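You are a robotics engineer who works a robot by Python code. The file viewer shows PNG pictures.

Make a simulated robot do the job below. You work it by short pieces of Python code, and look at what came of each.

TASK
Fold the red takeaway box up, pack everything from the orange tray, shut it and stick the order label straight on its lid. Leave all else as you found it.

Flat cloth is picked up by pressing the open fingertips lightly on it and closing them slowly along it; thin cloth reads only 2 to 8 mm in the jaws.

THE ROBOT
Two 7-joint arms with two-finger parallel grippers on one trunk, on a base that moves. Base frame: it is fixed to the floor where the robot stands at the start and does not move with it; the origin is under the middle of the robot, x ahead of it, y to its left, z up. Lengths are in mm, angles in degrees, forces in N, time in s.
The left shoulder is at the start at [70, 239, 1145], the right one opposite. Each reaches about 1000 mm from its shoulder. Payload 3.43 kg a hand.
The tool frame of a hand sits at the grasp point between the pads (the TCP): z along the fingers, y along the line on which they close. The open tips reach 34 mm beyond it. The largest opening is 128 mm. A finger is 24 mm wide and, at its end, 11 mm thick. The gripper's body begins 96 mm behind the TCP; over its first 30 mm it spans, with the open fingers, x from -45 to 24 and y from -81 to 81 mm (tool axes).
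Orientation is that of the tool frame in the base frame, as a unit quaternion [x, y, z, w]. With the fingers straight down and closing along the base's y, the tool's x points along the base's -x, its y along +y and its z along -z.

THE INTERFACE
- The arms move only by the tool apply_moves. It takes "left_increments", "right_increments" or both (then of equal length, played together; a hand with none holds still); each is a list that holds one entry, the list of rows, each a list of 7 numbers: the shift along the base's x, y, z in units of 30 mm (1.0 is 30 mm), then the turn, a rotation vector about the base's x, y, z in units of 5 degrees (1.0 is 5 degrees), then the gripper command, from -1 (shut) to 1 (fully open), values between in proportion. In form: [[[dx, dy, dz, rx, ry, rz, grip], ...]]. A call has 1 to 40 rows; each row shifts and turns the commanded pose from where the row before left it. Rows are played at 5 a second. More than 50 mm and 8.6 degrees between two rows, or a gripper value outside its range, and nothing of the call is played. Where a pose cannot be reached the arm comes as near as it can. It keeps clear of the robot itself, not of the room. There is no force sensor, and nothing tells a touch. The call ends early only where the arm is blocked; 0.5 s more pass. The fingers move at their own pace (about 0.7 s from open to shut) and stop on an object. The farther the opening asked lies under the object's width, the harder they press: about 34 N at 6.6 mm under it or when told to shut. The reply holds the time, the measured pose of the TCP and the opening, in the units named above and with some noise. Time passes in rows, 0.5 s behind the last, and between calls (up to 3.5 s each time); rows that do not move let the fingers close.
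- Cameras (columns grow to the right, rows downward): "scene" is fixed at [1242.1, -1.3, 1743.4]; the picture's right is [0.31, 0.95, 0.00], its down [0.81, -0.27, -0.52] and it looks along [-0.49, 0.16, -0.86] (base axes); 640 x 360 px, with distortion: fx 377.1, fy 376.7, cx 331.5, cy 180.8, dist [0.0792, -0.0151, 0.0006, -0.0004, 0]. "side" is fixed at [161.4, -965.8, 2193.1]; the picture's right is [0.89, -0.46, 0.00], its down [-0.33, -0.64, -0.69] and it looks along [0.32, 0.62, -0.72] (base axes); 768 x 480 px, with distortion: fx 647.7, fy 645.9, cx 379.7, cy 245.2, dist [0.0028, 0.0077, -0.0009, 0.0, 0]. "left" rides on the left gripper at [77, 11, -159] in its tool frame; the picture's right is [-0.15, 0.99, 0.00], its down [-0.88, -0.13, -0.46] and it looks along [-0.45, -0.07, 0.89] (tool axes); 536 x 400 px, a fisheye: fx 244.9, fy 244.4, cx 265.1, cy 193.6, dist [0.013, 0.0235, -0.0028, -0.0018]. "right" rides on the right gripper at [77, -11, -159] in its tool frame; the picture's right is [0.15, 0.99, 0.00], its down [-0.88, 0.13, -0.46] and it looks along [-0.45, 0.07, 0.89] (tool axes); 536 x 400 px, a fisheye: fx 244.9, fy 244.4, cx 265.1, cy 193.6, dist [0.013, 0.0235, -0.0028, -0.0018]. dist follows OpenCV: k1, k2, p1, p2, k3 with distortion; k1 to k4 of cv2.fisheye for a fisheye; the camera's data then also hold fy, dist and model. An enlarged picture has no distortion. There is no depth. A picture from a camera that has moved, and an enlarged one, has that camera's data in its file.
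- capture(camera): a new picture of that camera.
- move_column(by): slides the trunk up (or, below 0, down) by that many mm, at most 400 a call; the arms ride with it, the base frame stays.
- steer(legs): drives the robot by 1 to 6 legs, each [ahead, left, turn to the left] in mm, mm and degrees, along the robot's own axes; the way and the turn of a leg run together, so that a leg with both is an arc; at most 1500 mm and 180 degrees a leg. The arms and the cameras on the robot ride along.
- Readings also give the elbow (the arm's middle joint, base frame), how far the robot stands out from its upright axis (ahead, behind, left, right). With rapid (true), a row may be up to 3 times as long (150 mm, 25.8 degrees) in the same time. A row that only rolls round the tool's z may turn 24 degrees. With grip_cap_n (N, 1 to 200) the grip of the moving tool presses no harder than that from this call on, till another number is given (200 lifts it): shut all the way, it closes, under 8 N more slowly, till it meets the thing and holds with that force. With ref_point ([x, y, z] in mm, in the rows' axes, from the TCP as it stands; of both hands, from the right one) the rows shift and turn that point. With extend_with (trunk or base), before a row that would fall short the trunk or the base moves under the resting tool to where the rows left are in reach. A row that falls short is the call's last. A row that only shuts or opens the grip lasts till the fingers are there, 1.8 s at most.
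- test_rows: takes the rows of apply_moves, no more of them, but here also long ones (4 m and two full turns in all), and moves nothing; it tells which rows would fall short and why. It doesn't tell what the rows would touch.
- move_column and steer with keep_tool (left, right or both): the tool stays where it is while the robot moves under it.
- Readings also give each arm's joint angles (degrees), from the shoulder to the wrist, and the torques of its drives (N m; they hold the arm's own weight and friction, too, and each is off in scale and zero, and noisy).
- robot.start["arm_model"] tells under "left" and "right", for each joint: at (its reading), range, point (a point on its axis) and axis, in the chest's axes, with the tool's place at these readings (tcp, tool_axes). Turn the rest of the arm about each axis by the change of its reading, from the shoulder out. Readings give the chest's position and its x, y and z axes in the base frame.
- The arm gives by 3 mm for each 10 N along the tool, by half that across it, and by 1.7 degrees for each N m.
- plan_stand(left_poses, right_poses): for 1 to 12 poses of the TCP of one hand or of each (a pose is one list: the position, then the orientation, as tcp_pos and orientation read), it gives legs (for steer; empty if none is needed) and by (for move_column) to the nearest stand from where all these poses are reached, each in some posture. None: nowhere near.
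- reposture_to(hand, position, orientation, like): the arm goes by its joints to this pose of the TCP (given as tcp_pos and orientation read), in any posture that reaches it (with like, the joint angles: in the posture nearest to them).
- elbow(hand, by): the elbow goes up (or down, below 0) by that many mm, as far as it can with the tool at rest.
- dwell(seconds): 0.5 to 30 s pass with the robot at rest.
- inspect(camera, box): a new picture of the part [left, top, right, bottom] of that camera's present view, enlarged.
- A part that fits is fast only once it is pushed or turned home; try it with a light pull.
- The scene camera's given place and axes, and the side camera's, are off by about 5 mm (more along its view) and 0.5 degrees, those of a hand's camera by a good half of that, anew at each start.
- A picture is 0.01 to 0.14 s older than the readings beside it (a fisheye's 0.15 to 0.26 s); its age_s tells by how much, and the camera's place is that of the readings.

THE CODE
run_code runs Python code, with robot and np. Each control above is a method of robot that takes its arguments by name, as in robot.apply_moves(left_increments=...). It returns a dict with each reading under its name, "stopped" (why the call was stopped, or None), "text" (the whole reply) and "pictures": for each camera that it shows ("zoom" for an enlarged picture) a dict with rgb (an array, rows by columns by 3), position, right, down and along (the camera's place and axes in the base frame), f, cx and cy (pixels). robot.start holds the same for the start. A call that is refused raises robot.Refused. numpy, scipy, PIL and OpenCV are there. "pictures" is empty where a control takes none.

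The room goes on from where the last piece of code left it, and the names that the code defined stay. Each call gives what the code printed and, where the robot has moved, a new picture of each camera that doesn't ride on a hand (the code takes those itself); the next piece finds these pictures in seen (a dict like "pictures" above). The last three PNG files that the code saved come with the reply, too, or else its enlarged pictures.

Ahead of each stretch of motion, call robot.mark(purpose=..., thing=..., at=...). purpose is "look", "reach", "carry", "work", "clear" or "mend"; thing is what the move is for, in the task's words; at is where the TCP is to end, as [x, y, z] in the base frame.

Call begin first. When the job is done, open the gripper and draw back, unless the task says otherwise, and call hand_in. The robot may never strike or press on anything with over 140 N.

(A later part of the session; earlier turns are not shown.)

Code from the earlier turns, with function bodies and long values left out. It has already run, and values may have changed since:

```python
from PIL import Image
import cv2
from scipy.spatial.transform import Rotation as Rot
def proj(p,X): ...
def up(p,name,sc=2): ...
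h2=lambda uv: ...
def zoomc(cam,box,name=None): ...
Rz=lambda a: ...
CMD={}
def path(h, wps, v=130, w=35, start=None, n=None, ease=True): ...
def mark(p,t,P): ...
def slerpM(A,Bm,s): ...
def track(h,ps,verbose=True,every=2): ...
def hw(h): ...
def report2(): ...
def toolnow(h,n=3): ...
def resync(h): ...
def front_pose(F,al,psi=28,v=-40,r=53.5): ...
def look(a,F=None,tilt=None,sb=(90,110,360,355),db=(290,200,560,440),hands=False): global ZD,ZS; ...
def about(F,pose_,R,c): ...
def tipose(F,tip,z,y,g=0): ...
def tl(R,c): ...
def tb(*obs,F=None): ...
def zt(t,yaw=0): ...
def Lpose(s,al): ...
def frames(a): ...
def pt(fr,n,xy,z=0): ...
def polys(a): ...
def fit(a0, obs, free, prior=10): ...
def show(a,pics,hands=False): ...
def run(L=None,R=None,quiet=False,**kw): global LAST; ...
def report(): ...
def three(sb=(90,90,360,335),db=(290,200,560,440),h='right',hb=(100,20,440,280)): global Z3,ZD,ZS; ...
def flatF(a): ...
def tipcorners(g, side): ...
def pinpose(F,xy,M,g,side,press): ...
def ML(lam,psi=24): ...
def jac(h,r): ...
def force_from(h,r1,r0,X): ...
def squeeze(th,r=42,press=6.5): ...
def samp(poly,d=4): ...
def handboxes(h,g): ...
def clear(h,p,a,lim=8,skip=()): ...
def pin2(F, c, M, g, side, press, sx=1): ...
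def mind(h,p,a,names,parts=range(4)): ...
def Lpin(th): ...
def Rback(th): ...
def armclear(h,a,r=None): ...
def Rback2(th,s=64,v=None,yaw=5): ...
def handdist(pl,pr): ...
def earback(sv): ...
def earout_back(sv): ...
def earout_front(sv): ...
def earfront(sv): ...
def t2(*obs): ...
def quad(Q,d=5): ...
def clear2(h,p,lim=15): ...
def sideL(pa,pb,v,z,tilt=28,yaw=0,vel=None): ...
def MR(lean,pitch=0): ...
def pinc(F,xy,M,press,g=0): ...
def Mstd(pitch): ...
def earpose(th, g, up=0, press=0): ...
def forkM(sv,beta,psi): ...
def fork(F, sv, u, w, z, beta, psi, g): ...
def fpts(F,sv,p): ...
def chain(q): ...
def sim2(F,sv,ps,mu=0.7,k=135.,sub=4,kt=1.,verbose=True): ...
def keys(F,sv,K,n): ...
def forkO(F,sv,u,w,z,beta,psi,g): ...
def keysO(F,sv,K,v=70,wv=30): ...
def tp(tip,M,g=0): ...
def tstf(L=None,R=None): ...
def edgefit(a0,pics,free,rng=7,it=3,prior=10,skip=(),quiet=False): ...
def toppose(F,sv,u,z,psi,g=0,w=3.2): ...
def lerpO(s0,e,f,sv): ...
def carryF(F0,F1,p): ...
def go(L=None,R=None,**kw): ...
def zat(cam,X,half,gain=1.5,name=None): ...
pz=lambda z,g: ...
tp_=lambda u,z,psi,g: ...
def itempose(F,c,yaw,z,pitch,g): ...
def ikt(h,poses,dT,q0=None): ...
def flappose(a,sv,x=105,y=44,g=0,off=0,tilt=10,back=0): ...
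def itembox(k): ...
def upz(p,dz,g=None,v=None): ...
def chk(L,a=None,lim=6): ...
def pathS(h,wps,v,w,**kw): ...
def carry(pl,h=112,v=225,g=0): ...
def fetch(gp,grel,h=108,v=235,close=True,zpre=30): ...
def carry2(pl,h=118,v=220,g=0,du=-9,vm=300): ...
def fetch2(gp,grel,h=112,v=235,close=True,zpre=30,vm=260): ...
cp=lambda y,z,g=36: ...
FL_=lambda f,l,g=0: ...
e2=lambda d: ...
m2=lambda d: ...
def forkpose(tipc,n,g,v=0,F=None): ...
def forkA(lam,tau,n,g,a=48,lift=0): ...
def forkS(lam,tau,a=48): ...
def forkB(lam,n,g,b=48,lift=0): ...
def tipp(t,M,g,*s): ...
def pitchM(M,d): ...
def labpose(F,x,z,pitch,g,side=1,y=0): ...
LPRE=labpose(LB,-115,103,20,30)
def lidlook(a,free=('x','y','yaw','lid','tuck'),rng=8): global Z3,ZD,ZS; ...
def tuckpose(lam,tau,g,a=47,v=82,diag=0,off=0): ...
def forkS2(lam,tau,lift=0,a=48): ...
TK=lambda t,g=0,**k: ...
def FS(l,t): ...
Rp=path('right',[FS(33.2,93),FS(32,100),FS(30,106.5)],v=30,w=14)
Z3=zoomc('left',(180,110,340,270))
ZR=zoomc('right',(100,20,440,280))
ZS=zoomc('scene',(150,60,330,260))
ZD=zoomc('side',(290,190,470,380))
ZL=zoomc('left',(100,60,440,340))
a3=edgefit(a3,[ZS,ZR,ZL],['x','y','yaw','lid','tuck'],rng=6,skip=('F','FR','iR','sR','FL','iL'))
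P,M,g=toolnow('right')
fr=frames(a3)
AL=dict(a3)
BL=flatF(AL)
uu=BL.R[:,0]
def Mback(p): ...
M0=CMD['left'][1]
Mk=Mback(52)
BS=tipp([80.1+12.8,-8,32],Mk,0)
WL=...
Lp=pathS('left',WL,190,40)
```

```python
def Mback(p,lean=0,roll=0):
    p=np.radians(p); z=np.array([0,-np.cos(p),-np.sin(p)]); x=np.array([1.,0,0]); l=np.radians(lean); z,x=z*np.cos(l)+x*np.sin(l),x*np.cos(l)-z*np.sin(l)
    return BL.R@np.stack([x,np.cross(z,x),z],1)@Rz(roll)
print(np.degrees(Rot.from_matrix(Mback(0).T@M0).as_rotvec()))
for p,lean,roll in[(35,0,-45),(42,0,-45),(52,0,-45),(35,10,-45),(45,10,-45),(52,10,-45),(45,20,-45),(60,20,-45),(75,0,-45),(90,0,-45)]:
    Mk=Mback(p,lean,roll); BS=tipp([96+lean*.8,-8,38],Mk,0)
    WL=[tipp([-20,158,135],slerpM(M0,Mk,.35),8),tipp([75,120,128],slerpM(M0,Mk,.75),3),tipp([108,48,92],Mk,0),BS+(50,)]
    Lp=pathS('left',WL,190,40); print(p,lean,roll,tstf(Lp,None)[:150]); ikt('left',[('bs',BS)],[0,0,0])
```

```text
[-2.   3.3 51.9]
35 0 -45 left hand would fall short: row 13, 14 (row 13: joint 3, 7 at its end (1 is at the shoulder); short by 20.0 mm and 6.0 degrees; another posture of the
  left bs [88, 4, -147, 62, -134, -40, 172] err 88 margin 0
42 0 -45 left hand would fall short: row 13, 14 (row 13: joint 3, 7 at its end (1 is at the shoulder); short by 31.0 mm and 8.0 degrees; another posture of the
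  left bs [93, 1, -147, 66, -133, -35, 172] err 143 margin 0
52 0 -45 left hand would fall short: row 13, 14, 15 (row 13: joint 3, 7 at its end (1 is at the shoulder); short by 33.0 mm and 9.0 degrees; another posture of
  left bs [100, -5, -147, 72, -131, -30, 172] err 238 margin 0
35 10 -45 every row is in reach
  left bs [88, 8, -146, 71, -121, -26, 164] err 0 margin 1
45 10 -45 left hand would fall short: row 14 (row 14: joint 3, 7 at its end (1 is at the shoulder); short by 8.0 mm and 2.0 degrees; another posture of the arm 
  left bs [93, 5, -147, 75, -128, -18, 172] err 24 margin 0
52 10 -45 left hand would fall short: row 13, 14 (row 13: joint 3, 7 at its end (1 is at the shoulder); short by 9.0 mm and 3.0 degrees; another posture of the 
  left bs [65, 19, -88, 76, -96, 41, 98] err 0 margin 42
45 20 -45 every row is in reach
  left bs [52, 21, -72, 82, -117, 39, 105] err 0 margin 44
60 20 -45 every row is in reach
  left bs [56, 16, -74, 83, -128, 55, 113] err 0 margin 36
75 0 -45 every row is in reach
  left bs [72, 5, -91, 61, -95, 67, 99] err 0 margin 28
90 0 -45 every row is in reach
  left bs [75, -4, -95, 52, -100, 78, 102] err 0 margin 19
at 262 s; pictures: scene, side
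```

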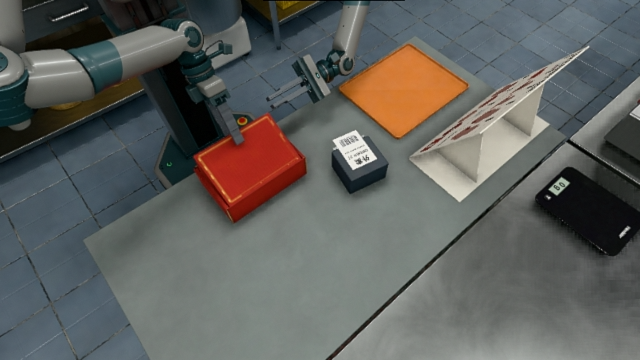

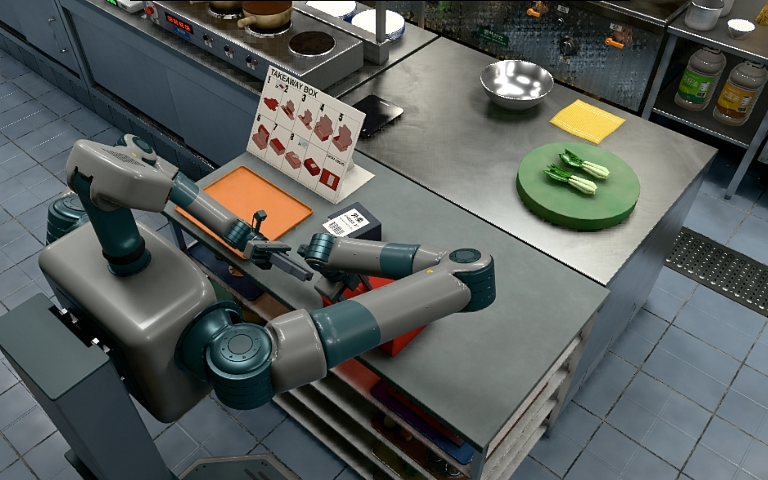

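```python
def tolabel(st,Mk):
    W=[tipp([108,30,85],Mk,0),tipp([100,110,135],slerpM(Mk,LPRE[1],.3),12),tipp([55,210,135],slerpM(Mk,LPRE[1],.75),25),LPRE]
    return pathS('left',W,190,40,start=st)
OPT={}
for p,lean,roll in[(40,0,0),(40,8,0),(40,8,52),(45,12,52),(62,0,0),(70,0,0),(80,0,0),(62,0,90),(70,0,90),(80,0,90)]:
    Mk=Mback(p,lean,roll); BS=tipp([96+lean*.8,-8,38],Mk,0)
    WL=[tipp([-20,158,135],slerpM(M0,Mk,.35),8),tipp([75,120,128],slerpM(M0,Mk,.75),3),tipp([108,48,92],Mk,0),BS+(50,)]
    Lp=pathS('left',WL,190,40); t=tstf(Lp,None)
    print(p,lean,roll,len(Lp),t[:90],'||',tstf(Lp+tolabel(BS,Mk),None)[:110] if t.startswith('every') else '',clear('left',BS,AL,12)[:120]); ikt('left',[('bs',BS)],[0,0,0])
```

```text
40 0 0 18 every row is in reach || every row is in reach tip+/B 4, tip-/B 4, fing+/B 3, fing-/B 3, house/B 4, house/BL 6, tip+/lid 6, fing+/lid 3, fing-/lid 3, house/lid 9, hous
  left bs [88, 5, -147, 63, -149, -35, 147] err 4 margin 0
40 8 0 18 every row is in reach || every row is in reach tip+/B 5, tip-/B 5, fing+/B 0, fing-/B -2, house/B 2, house/BL 2, tip+/lid 8, fing+/lid 0, fing-/lid -2, house/lid 1, kn
  left bs [89, 7, -146, 71, -133, -23, 131] err 0 margin 1
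40 8 52 16 every row is in reach || every row is in reach tip+/B 1, tip-/B 9, fing+/B -6, fing-/B 4, knob/B 9, knob/BL 8, fing+/lid -6, fing-/lid 4, knob/lid 1, knob/lidL 1, knob
  left bs [89, 8, -144, 71, -138, -22, 82] err 0 margin 3
45 12 52 16 every row is in reach || every row is in reach tip+/B 2, tip-/B 10, fing+/B -6, fing-/B 3, tip+/lid 12, fing+/lid -6, fing-/lid 3, knob/lid 5, knob/lidL 6
  left bs [91, 7, -144, 76, -130, -13, 74] err 0 margin 3
62 0 0 19 left hand would fall short: row 9, 10, 11 (row 9: joint 3, 5 at its end (1 is at the shoul ||  tip+/B 4, tip-/B 4, fing+/B 3, fing-/B 3, tip+/lid 4, tip-/lid 5, fing+/lid 3, fing-/lid 3
  left bs [99, -6, -147, 67, -164, -28, 172] err 145 margin 0
70 0 0 20 left hand would fall short: row 9, 10, 11, 12 (row 9: joint 3, 5 at its end (1 is at the s ||  tip+/B 4, tip-/B 4, fing+/B 3, fing-/B 3, tip+/lid 4, tip-/lid 4, fing+/lid 3, fing-/lid 3
  left bs [104, -13, -147, 69, -164, -29, 172] err 238 margin 0
80 0 0 21 left hand would fall short: row 9, 10, 11, 12, 13 (row 9: joint 3, 5 at its end (1 is at t ||  tip+/B 4, tip-/B 4, fing+/B 3, fing-/B 3, tip+/lid 4, tip-/lid 4, fing+/lid 3, fing-/lid 3
  left bs [110, -21, -147, 73, -161, -31, 172] err 352 margin 0
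62 0 90 19 left hand would fall short: row 8, 9, 10 (row 8: joint 3, 5 at its end (1 is at the should ||  tip+/B 5, fing+/B -1, tip+/lid 5, fing+/lid -1
  left bs [98, -6, -147, 66, -164, -29, 88] err 142 margin 0
70 0 90 20 left hand would fall short: row 7, 8, 9, 10, 11 (row 7: joint 3, 5 at its end (1 is at the ||  tip+/B 5, fing+/B -1, tip+/lid 5, fing+/lid -1
  left bs [102, -12, -147, 66, -164, -33, 97] err 225 margin 0
80 0 90 21 left hand would fall short: row 7, 8, 9, 10, 11, 12 (row 7: joint 3, 5 at its end (1 is at ||  tip+/B 5, fing+/B -1, tip+/lid 5, fing+/lid -1
  left bs [106, -19, -147, 64, -164, -40, 107] err 317 margin 0
at 262 s; pictures: scene, side
```

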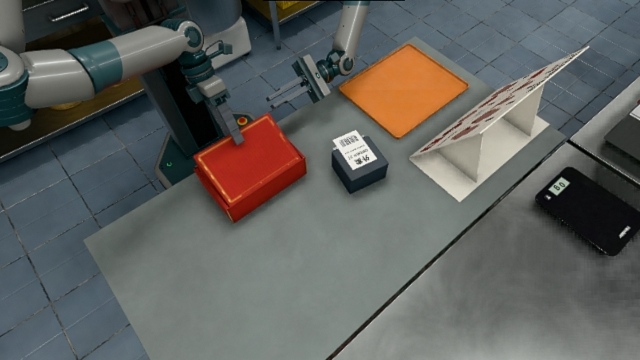

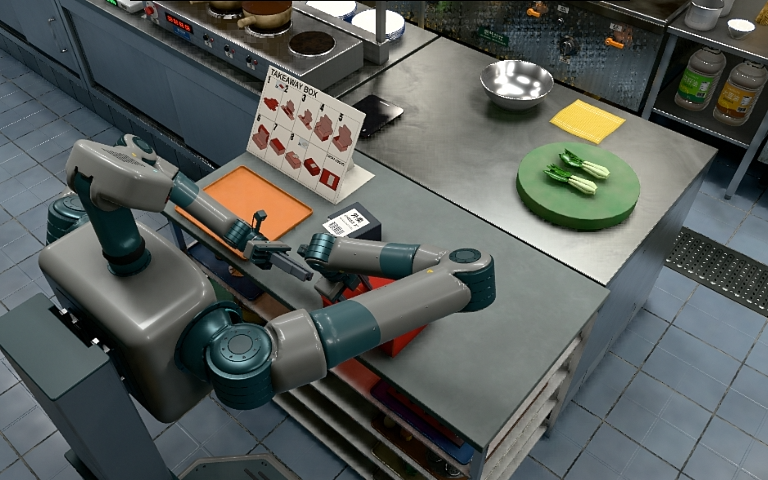

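```python
Mk=Mback(41,2,0); BS=tipp([95.0,-15,48],Mk,0)
WL=[tipp([-20,158,135],slerpM(M0,Mk,.35),8),tipp([75,115,130],slerpM(M0,Mk,.8),3),tipp([105,45,100],Mk,0),tipp([101,-6,57],Mk,0),BS+(45,)]
Lp=pathS('left',WL,190,40)
for i,p in enumerate(Lp): print(i,np.round(BL.l(p[0]+34*p[1][:,2])),clear('left',p,dict(AL,lid=59 if i>len(Lp)-2 else AL['lid']),12),'|',clear2('left',p,40),handdist(p,CMD['right'])[0])
mark('mend',"back wall of the box, to stop it sliding",BS[0])
go(Lp,None)
robot.capture(camera='right'); ZR=zoomc('right',(100,20,440,280)); ZS=zoomc('scene',(150,60,330,260)); ZL=zoomc('left',(100,60,440,340))
a3=edgefit(AL,[ZS,ZR],['x','y','yaw','lid','tuck'],rng=6,skip=('F','FR','iR','sR','FL','iL'))
show(a3,[ZS,ZL,ZR]); report2()
```

```text
0 [-88. 148. 130.]  |  134
1 [-60. 158. 133.]  |  145
2 [-34. 161. 135.]  |  146
3 [-11. 155. 135.]  |  139
4 [ 14. 145. 134.]  |  130
5 [ 39. 134. 133.]  |  126
6 [ 62. 122. 131.]  |  127
7 [ 84. 107. 128.]  |  129
8 [ 99.  76. 116.]  |  125
9 [105.  43.  99.]  |  123
10 [104.  12.  74.] tip+/B 12, tip-/B 11, tip+/lid 12, tip-/lid 11 |  118
11 [100.  -8.  56.] tip+/B 7, tip-/B 7, fing+/B 7, fing-/B 5, tip+/lid 7, tip-/lid 7, fing+/lid 7, fing-/lid 5 |  101
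12 [ 97. -14.  49.] tip+/B 3, tip-/B 3, fing+/B 2, fing-/B 2, house/B 7, house/BL 9, tip+/lid 3, tip-/lid 4, fing+/lid 2, fing-/lid 2, house/lid 10, house/lidL 10, house/oL 5, house/sL 5, house/iL 10 |  93
13 [ 95. -15.  48.] tip+/B 1, tip-/B 1, fing+/B 0, fing-/B -0, house/B 6, house/BL 8, tip+/lid 2, tip-/lid 3, fing+/lid 0, fing-/lid -0, house/lid 7, house/lidL 7, house/oL 4, house/sL 4, house/iL 9 |  92
t 266.1
left box [117.2  12.1  70.3] err [1.8 0.6 0. ] rot [-0.5  0.1 -0.3] gap 0.2 q [90, 7, -144, 68, -151, -29, 148] tq [33.16, 0.41, 5.23, -3.09, 0.38, -0.53, 0.09]
right box [-55.2   1.2 152.8] err [-2.5 -0.4  0.5] rot [0.1 0.3 0.1] gap 58.8 q [88, 25, -111, 128, -128, 82, 22] tq [23.41, 0.71, 9.84, 0.7, -0.45, 0.66, 0.0]
{'x': 590.7, 'y': -254.2, 'yaw': -0.4, 'lid': 65.2, 'tuck': 72.4} n 347 median miss 0.90
left settled [116.3  14.3  71.1] err [0.9 2.8 0.8] rot [-0.3 -0.  -0.2]
right settled [-52.6   1.  152.8] err [ 0.  -0.6  0.6] rot [0.3 0.2 0.1]
at 266 s; pictures: scene, side, g1.png, g2.png, g3.png
```

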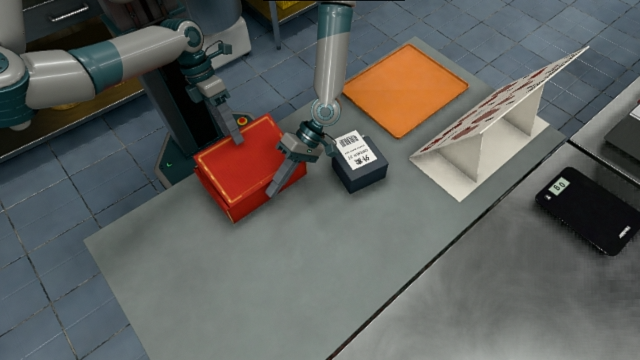

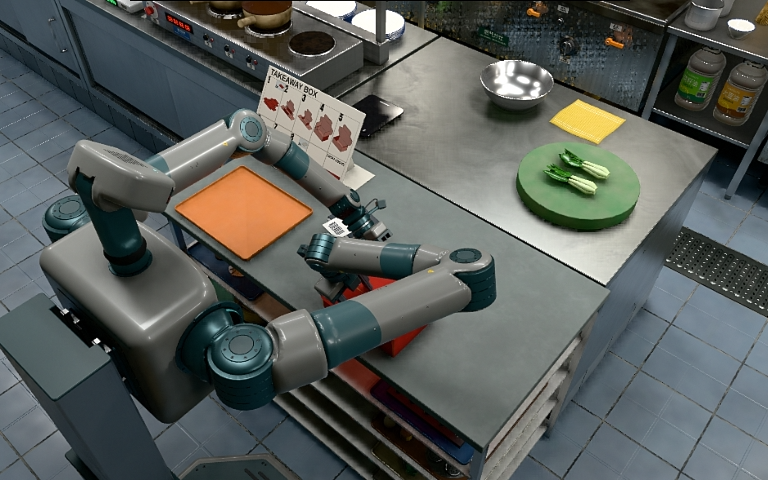

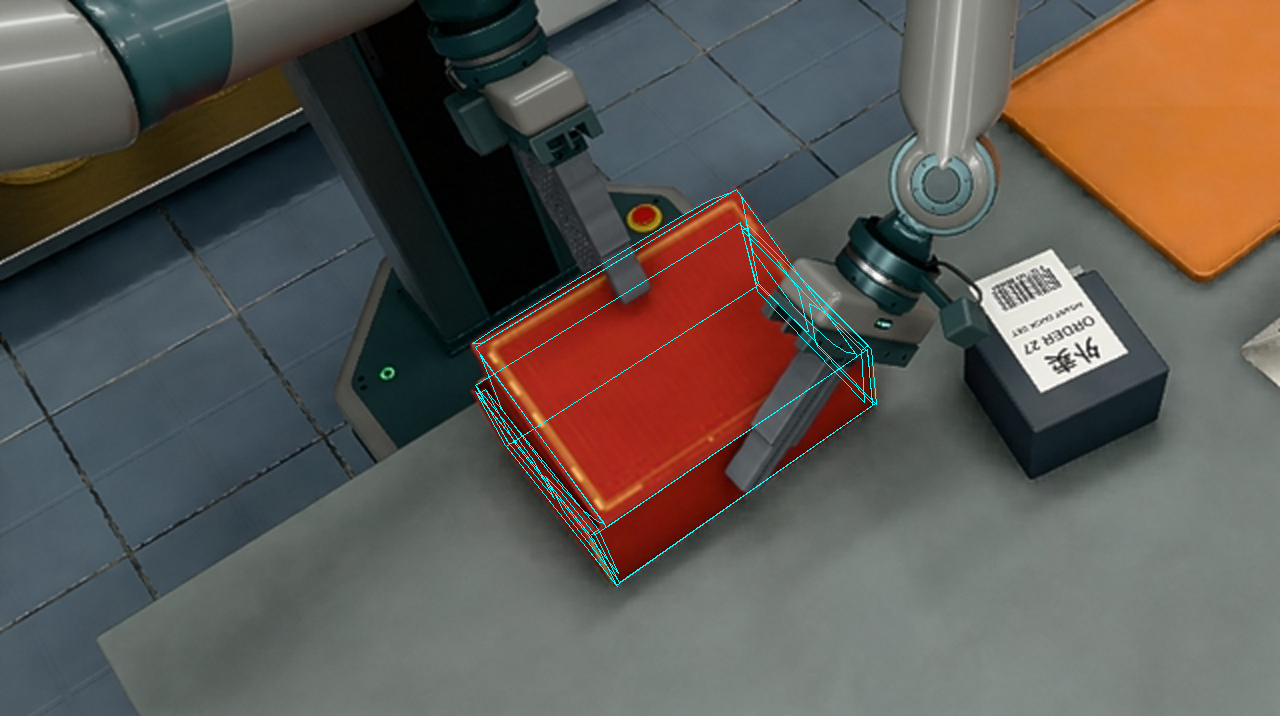

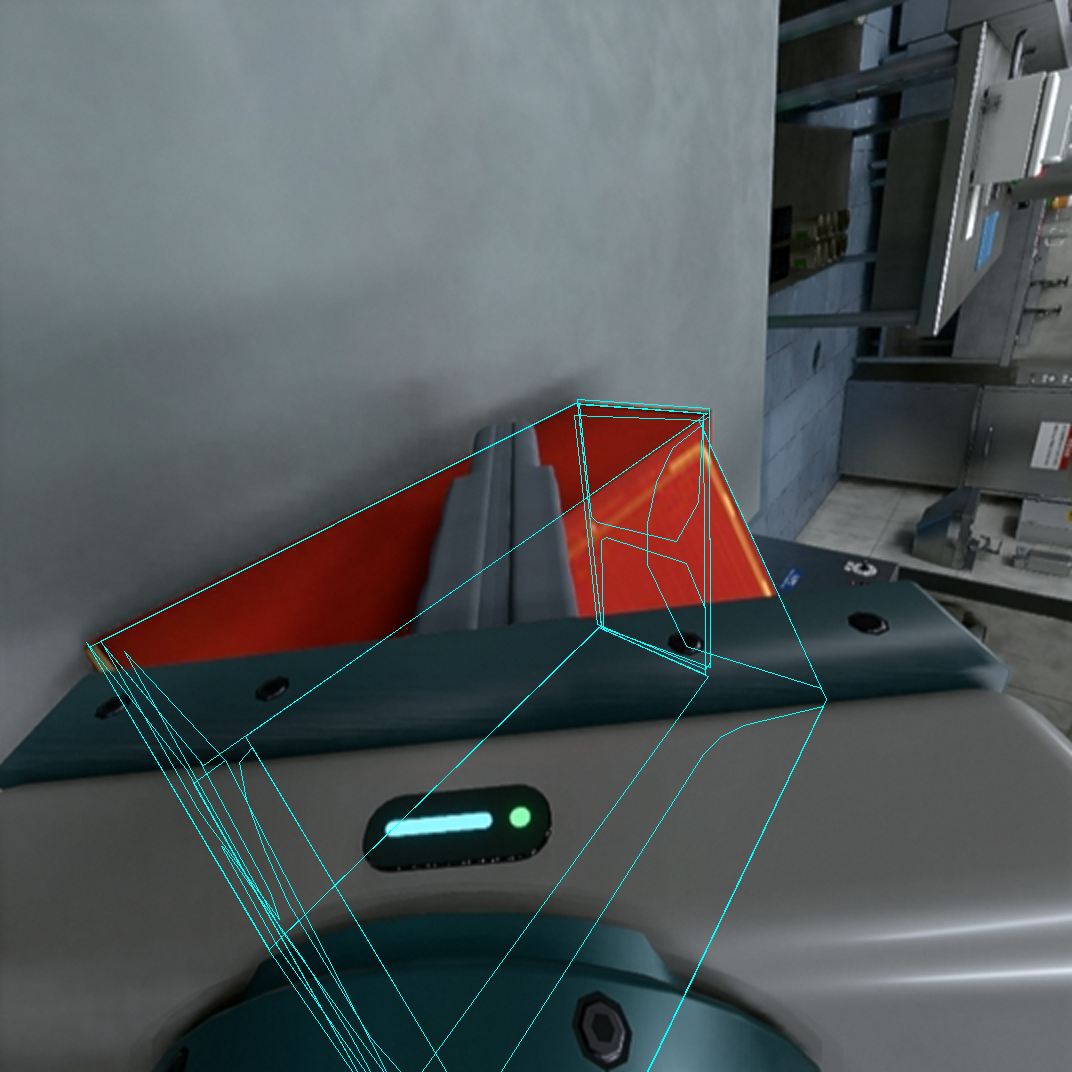

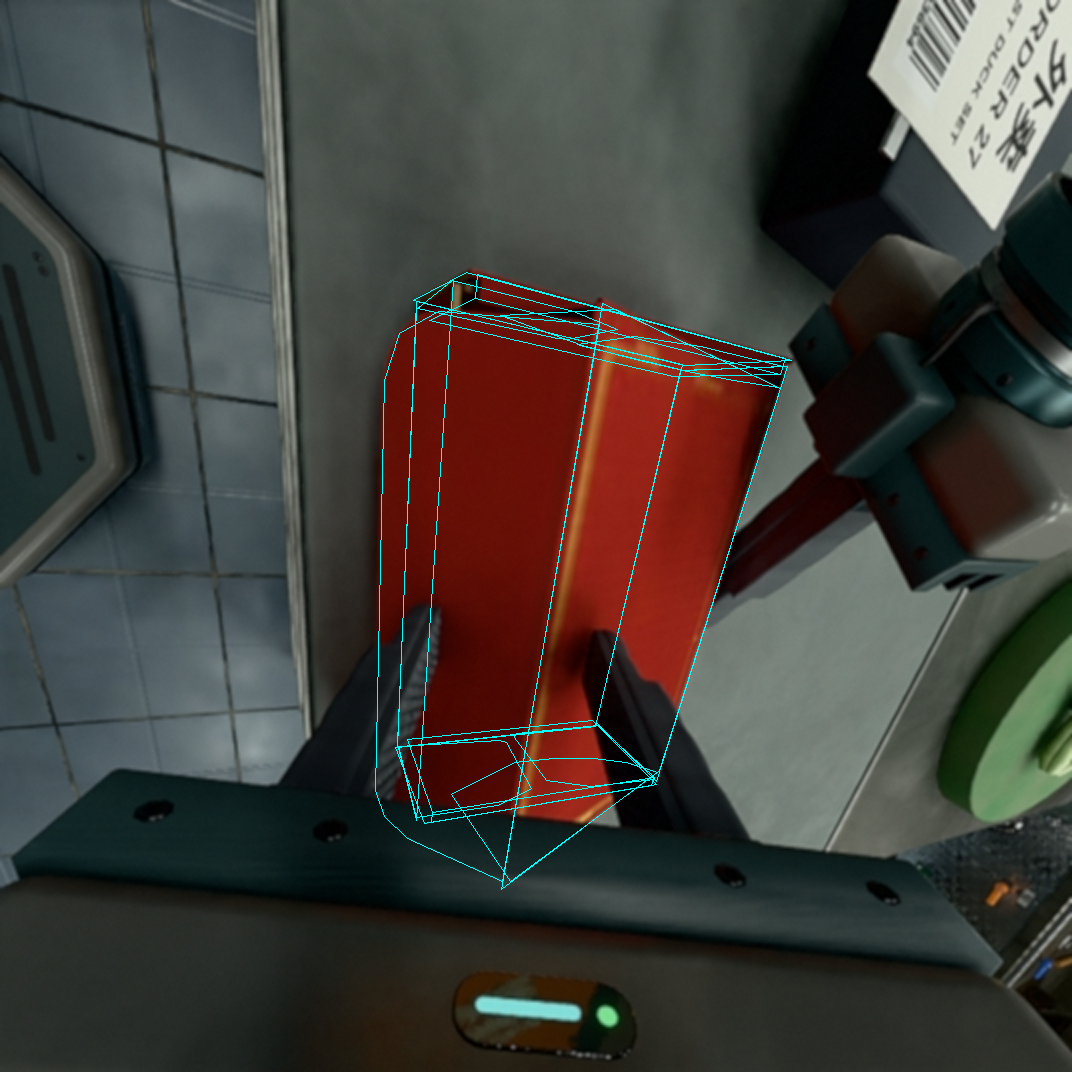

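```python
g0=CMD['right'][2]
def FA(l,t,n=-23.25,du=2,a=43,lift=-3): p=forkA(l,t,n,g0,a,lift); return (p[0]+du*uu,p[1],g0)
print(g0,(FA(25.3,74,du=0)[0]-CMD['right'][0])@BL.R)
W=[FA(28.5,83,du=1),FA(31,92),FA(31.2,99),FA(30,105)]
for p,(l,t) in zip(W,[(28.5,83),(31,92),(31.2,99),(30,105)]): print(BL.l(p[0]),clear('right',p,dict(AL,lid=90-l,tuck=t,x=AL['x']+2),8))
Rp=path('right',W,v=25,w=14)
mark('work',"front tuck of the lid, aimed inside the front wall",Rp[-1][0]); go(None,Rp)
def lidlook(a,free=('x','y','yaw','lid','tuck'),rng=8,db=(290,190,470,380)):
    global ZS,ZD,ZR,ZL
    robot.capture(camera='right'); ZR=zoomc('right',(100,20,440,280)); ZS=zoomc('scene',(150,60,330,260)); ZD=zoomc('side',db); ZL=zoomc('left',(100,60,440,340))
    b=edgefit(a,[ZS,ZR],list(free),rng=rng,skip=('F','FR','iR','sR','FL','iL')); return b
a3=lidlook(dict(AL,lid=60,tuck=104,x=592)); show(a3,[ZS,ZR]); up(ZR,'g3.png')
```

```text
58.68267233031824 [-0.7 -0.2  1.5]
[-66.5  -0.  158.9] tip+/lid 2, tip-/tuck -1
[-57.9   0.  162.4] tip+/lid 4, tip-/tuck -1
[-52.9  -0.  160.8] tip+/lid 5, tip-/tuck -1
[-49.4   0.  156.5] tip+/lid 5, tip-/tuck -1
t 268.0
left box [118.8  14.   70.2] err [ 3.4  2.4 -0.1] rot [-0.4  0.  -0.3] gap 0.2 q [90, 7, -144, 68, -151, -29, 148] tq [31.61, -1.04, 5.08, -1.17, 0.33, -0.98, 0.17]
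right box [-31.1  -0.1 157.5] err [-3.2 -1.5  1. ] rot [0.3 0.5 0.1] gap 59.4 q [89, 25, -110, 125, -126, 80, 18] tq [23.88, -1.29, 11.66, -0.87, -1.03, 0.24, 0.09]
{'x': 593.5, 'y': -256.3, 'yaw': -0.1, 'lid': 56.7, 'tuck': 104.0} n 368 median miss 0.75
at 268 s; pictures: scene, side, g1.png, g2.png, g3.png
```

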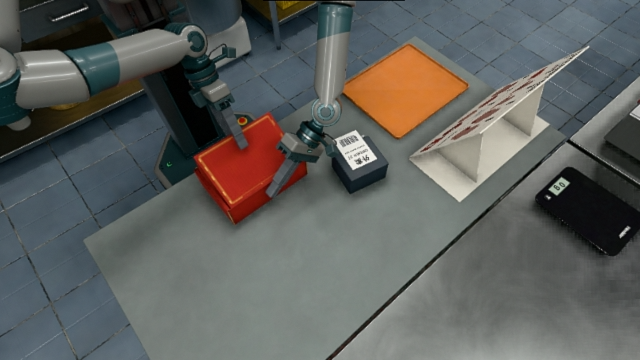

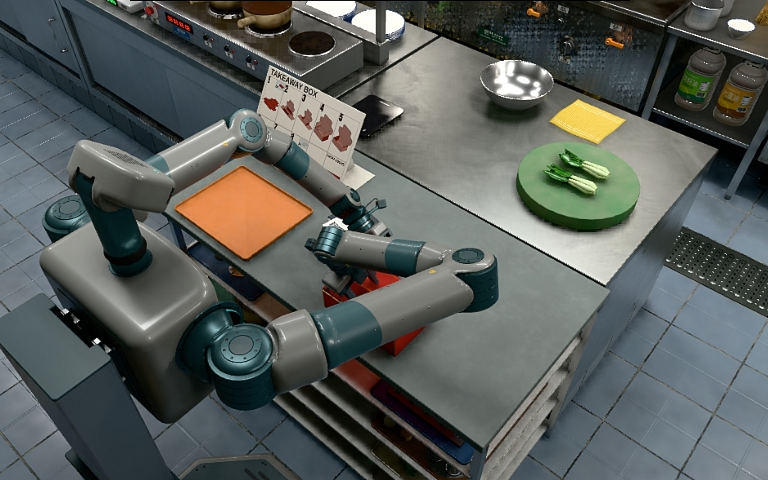

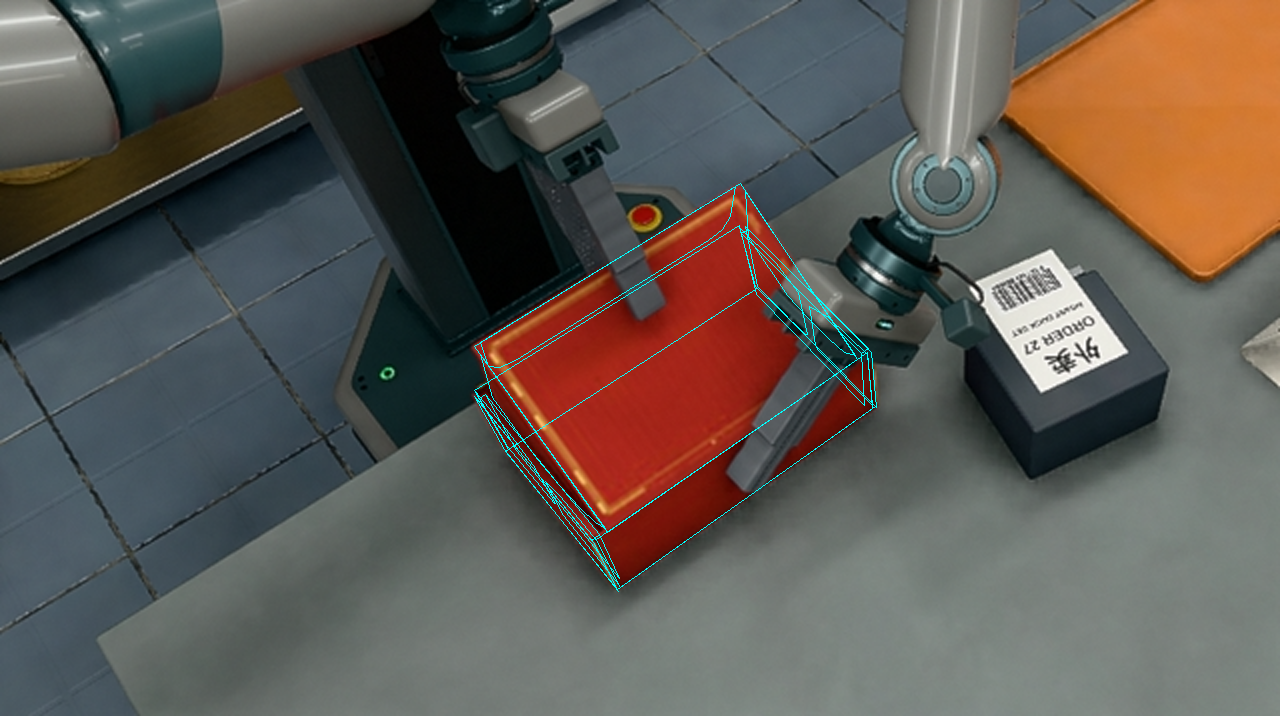

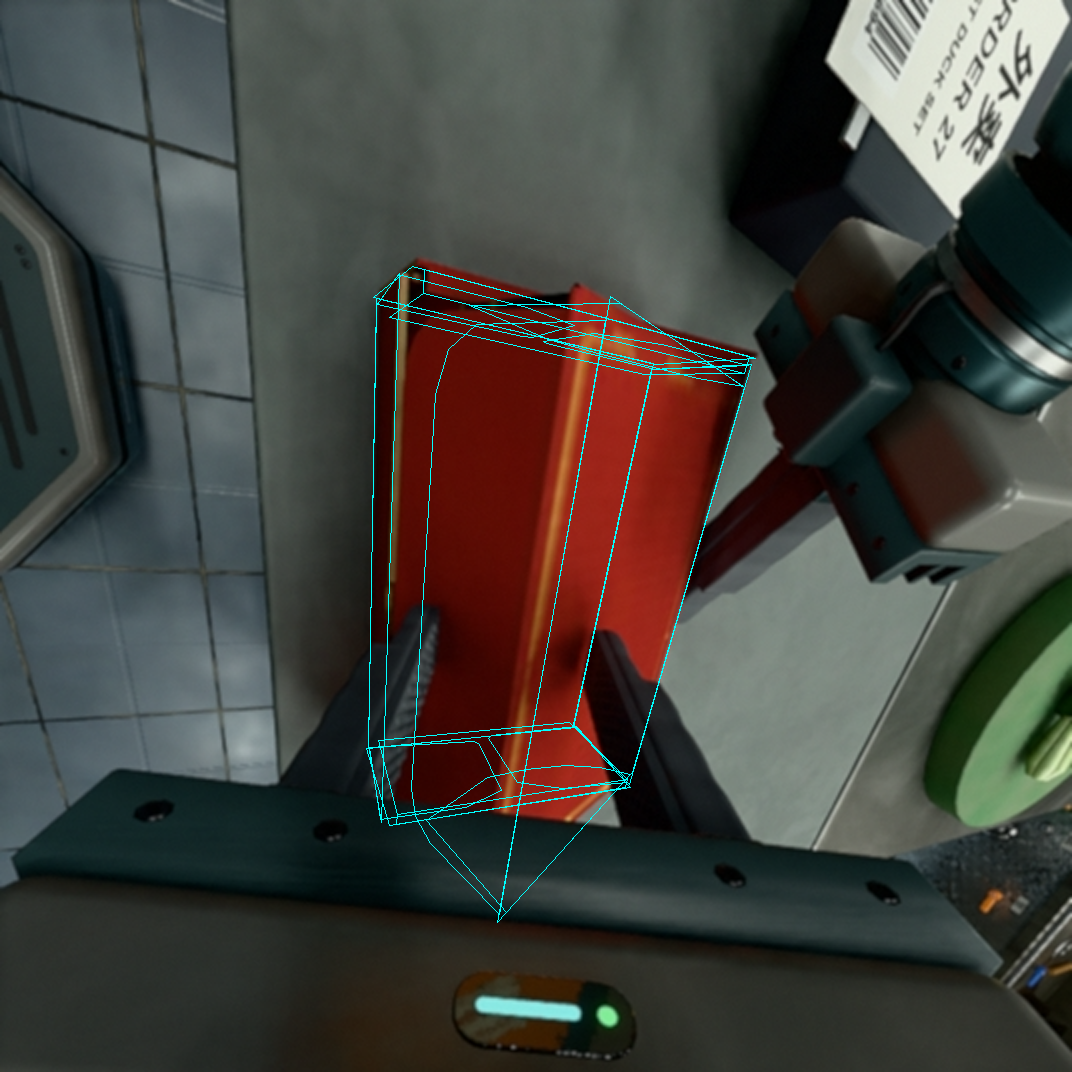

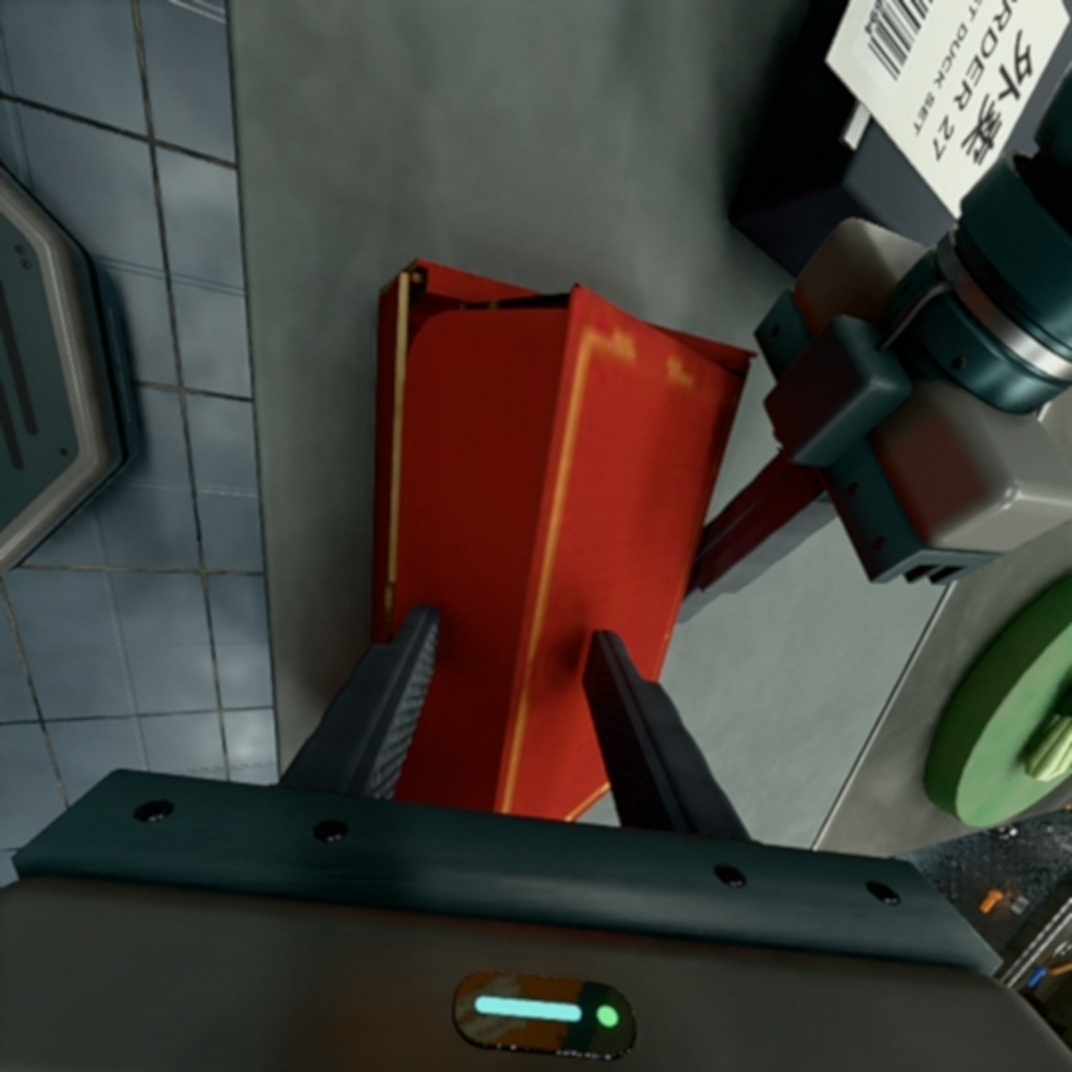

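```python
for l,t in((61.5,97),(60,96),(62,99)):
    a3=edgefit(dict(AL,x=593.5,y=-254,yaw=-0.1,lid=l,tuck=t),[ZR,ZL,ZS],['x','y','yaw','lid','tuck'],rng=5,skip=('FR','iR','sR','FL','iL'))
Z4=zoomc('right',(195,75,295,195)); 
Image.fromarray(np.clip(cv2.resize(Z4['rgb'],None,fx=2,fy=2,interpolation=cv2.INTER_CUBIC).astype(float)*1.6,0,255).astype(np.uint8)).save('g3.png')
Z5=zoomc('side',(300,270,420,365)); show(a3,[Z4,Z5])
BN=flatF(a3); print(np.round(BN.l(polys(a3)['tuck']),1)[3], np.round(BN.l(polys(a3)['F']),1)[1])
```

```text
{'x': 593.8, 'y': -256.5, 'yaw': -0.3, 'lid': 56.8, 'tuck': 83.2} n 532 median miss 0.79
{'x': 593.8, 'y': -256.6, 'yaw': -0.3, 'lid': 56.4, 'tuck': 83.7} n 526 median miss 0.76
{'x': 593.8, 'y': -256.4, 'yaw': -0.3, 'lid': 57.0, 'tuck': 83.0} n 533 median miss 0.71
[-97.2 -86.  107.6] [ -84.8 -120.3   78. ]
at 268 s; pictures: g3.png, g1.png, g2.png
```

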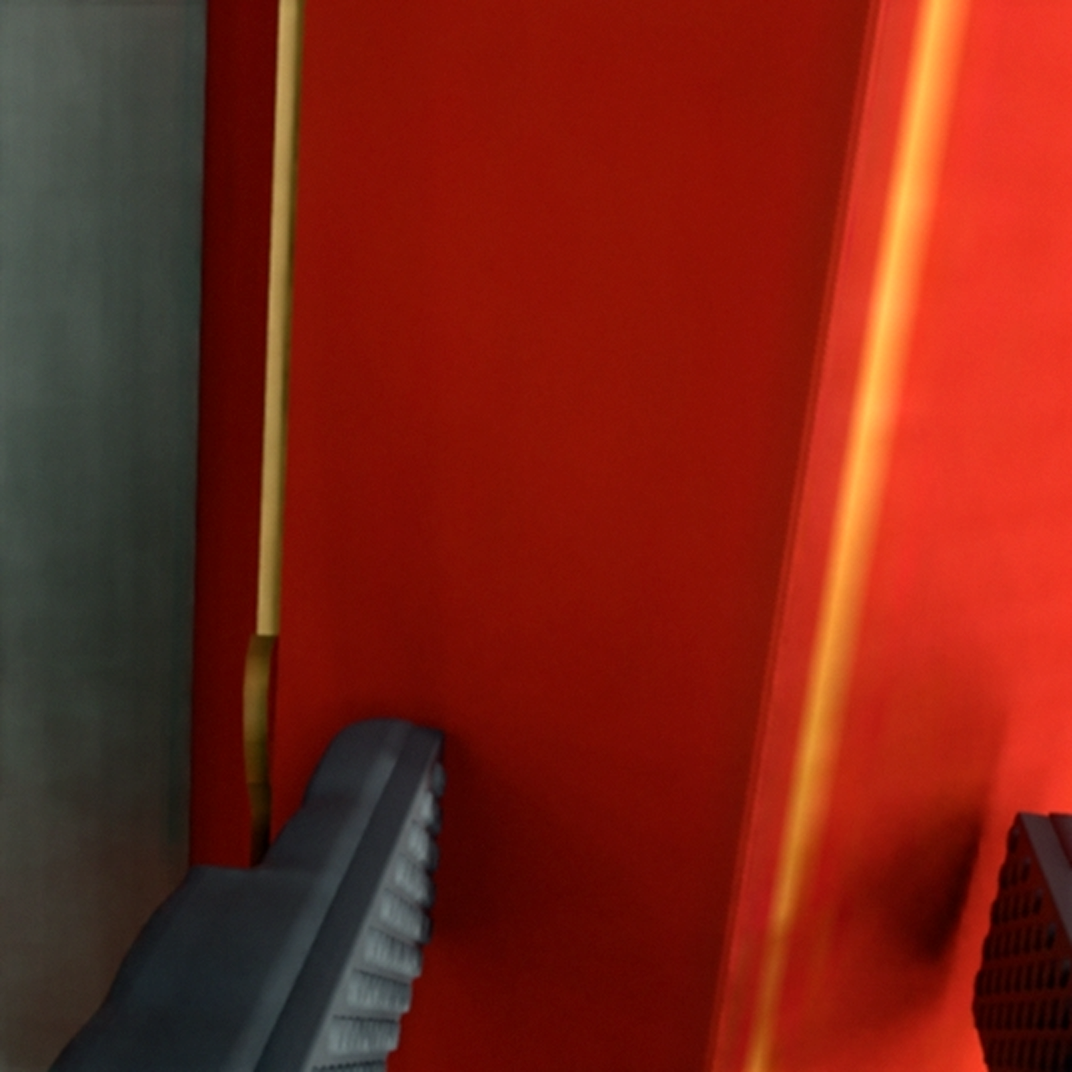

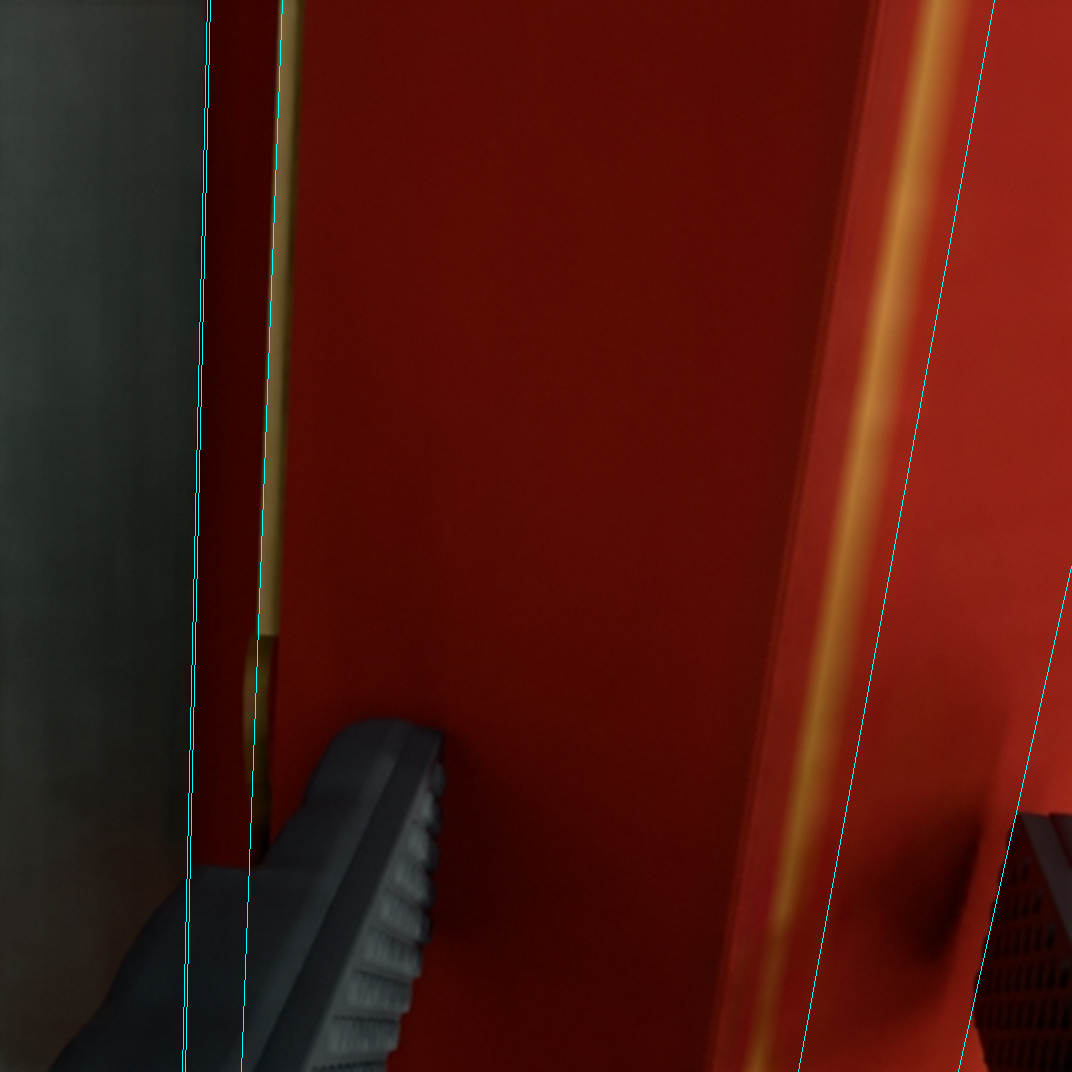

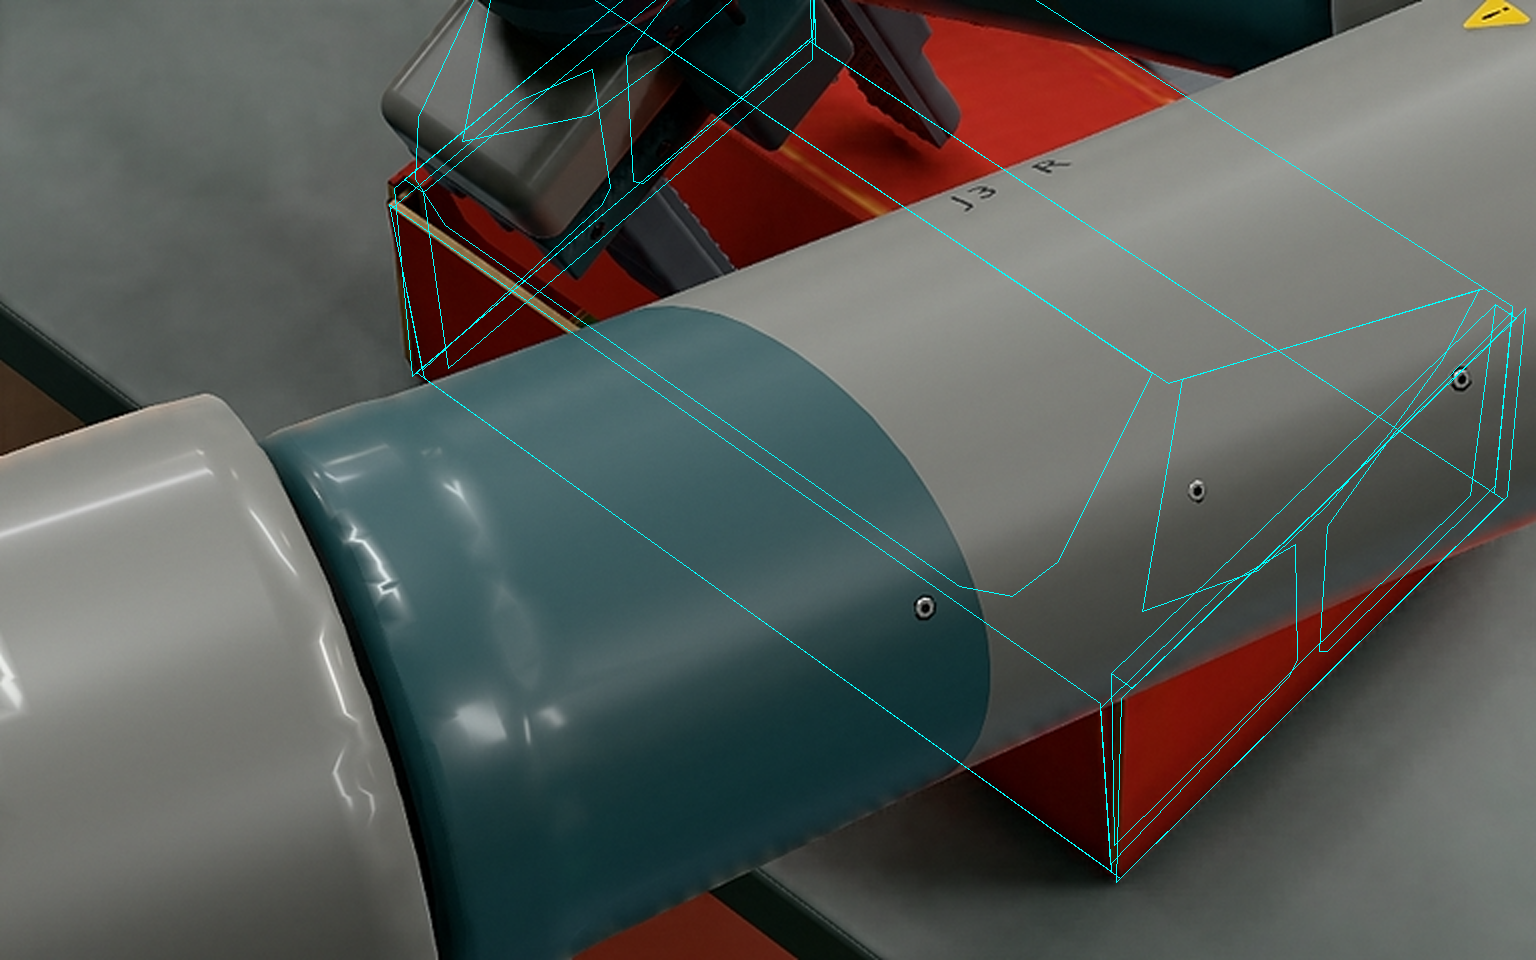

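```python
from scipy.optimize import least_squares as _ls
def res(x):
    a=dict(AL,x=x[0],y=x[1],yaw=x[2],lid=x[3],tuck=x[4]); fr=frames(a); r=[]
    for p,n,xy,z,uv in[(ZR,'lid',(154.8,111.2),-1,(577,286)),(ZR,'tuck',(52,106.3),-1.4,(447,311)),(ZR,'F',(78.2,120.3),0,(404,273)),(ZR,'B',(78.2,120.3),0,(750,358)),(ZS,'lid',(154.8,-111.2),-1,(473,347)),(ZS,'lid',(154.8,111.2),-1,(741,185)),(ZS,'B',(0,-120.3),-1,(618,589))]:
        r+=list(proj(p,pt(fr,n,xy,z))[0]-h2(uv))
    for p,n,xy0,xy1,z,uv in[(Z4,'tuck',(71.6,80),(71.6,-20),-1.4,(302,20)),(Z4,'tuck',(71.6,80),(71.6,-20),-1.4,(276,700)),(Z4,'F',(78.2,80),(78.2,-20),0,(269,600)),(Z5,'tuck',(71.6,80),(71.6,-20),-1.4,(560,300))]:
        a_,b_=proj(p,pt(fr,n,xy0,z))[0],proj(p,pt(fr,n,xy1,z))[0]; d=(b_-a_)/np.linalg.norm(b_-a_); w=h2(uv)-a_; r.append((d[0]*w[1]-d[1]*w[0])/3)
    return r
s=_ls(res,[593.8,-254,-0.3,61,98]); print(np.round(s.x,1),np.round(s.fun,1))
a3=dict(AL,x=s.x[0],y=s.x[1],yaw=s.x[2],lid=s.x[3],tuck=s.x[4]); BN=flatF(a3); print(np.round(BN.l(polys(a3)['tuck']),1)[3])
P,M,g=toolnow('right'); fr=frames(a3)
for nm,s_,pan in(('A',-1,'tuck'),('B',1,'lid')):
    X=P+34*M[:,2]+s_*g/2*M[:,1]; print(nm,BN.l(X),(X-fr[pan][1])@fr[pan][0])
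show(a3,[ZR,Z5])
```

```text
[ 594.2 -254.8   -0.3   60.9   97.1] [ 0.8  1.3 -2.   1.1 -0.9 -2.8  1.8  2.   1.6 -0.1 -0.4  0.8  2.  -0.9  0.8  0.3 -1.1  0.2]
[-83.4 -86.   87.1]
A [-71.1   0.7 114.6] [41.5  0.7  1.2]
B [-16.3   0.3 137.6] [111.9   0.3  -5.7]
at 268 s; pictures: g1.png, g2.png
```

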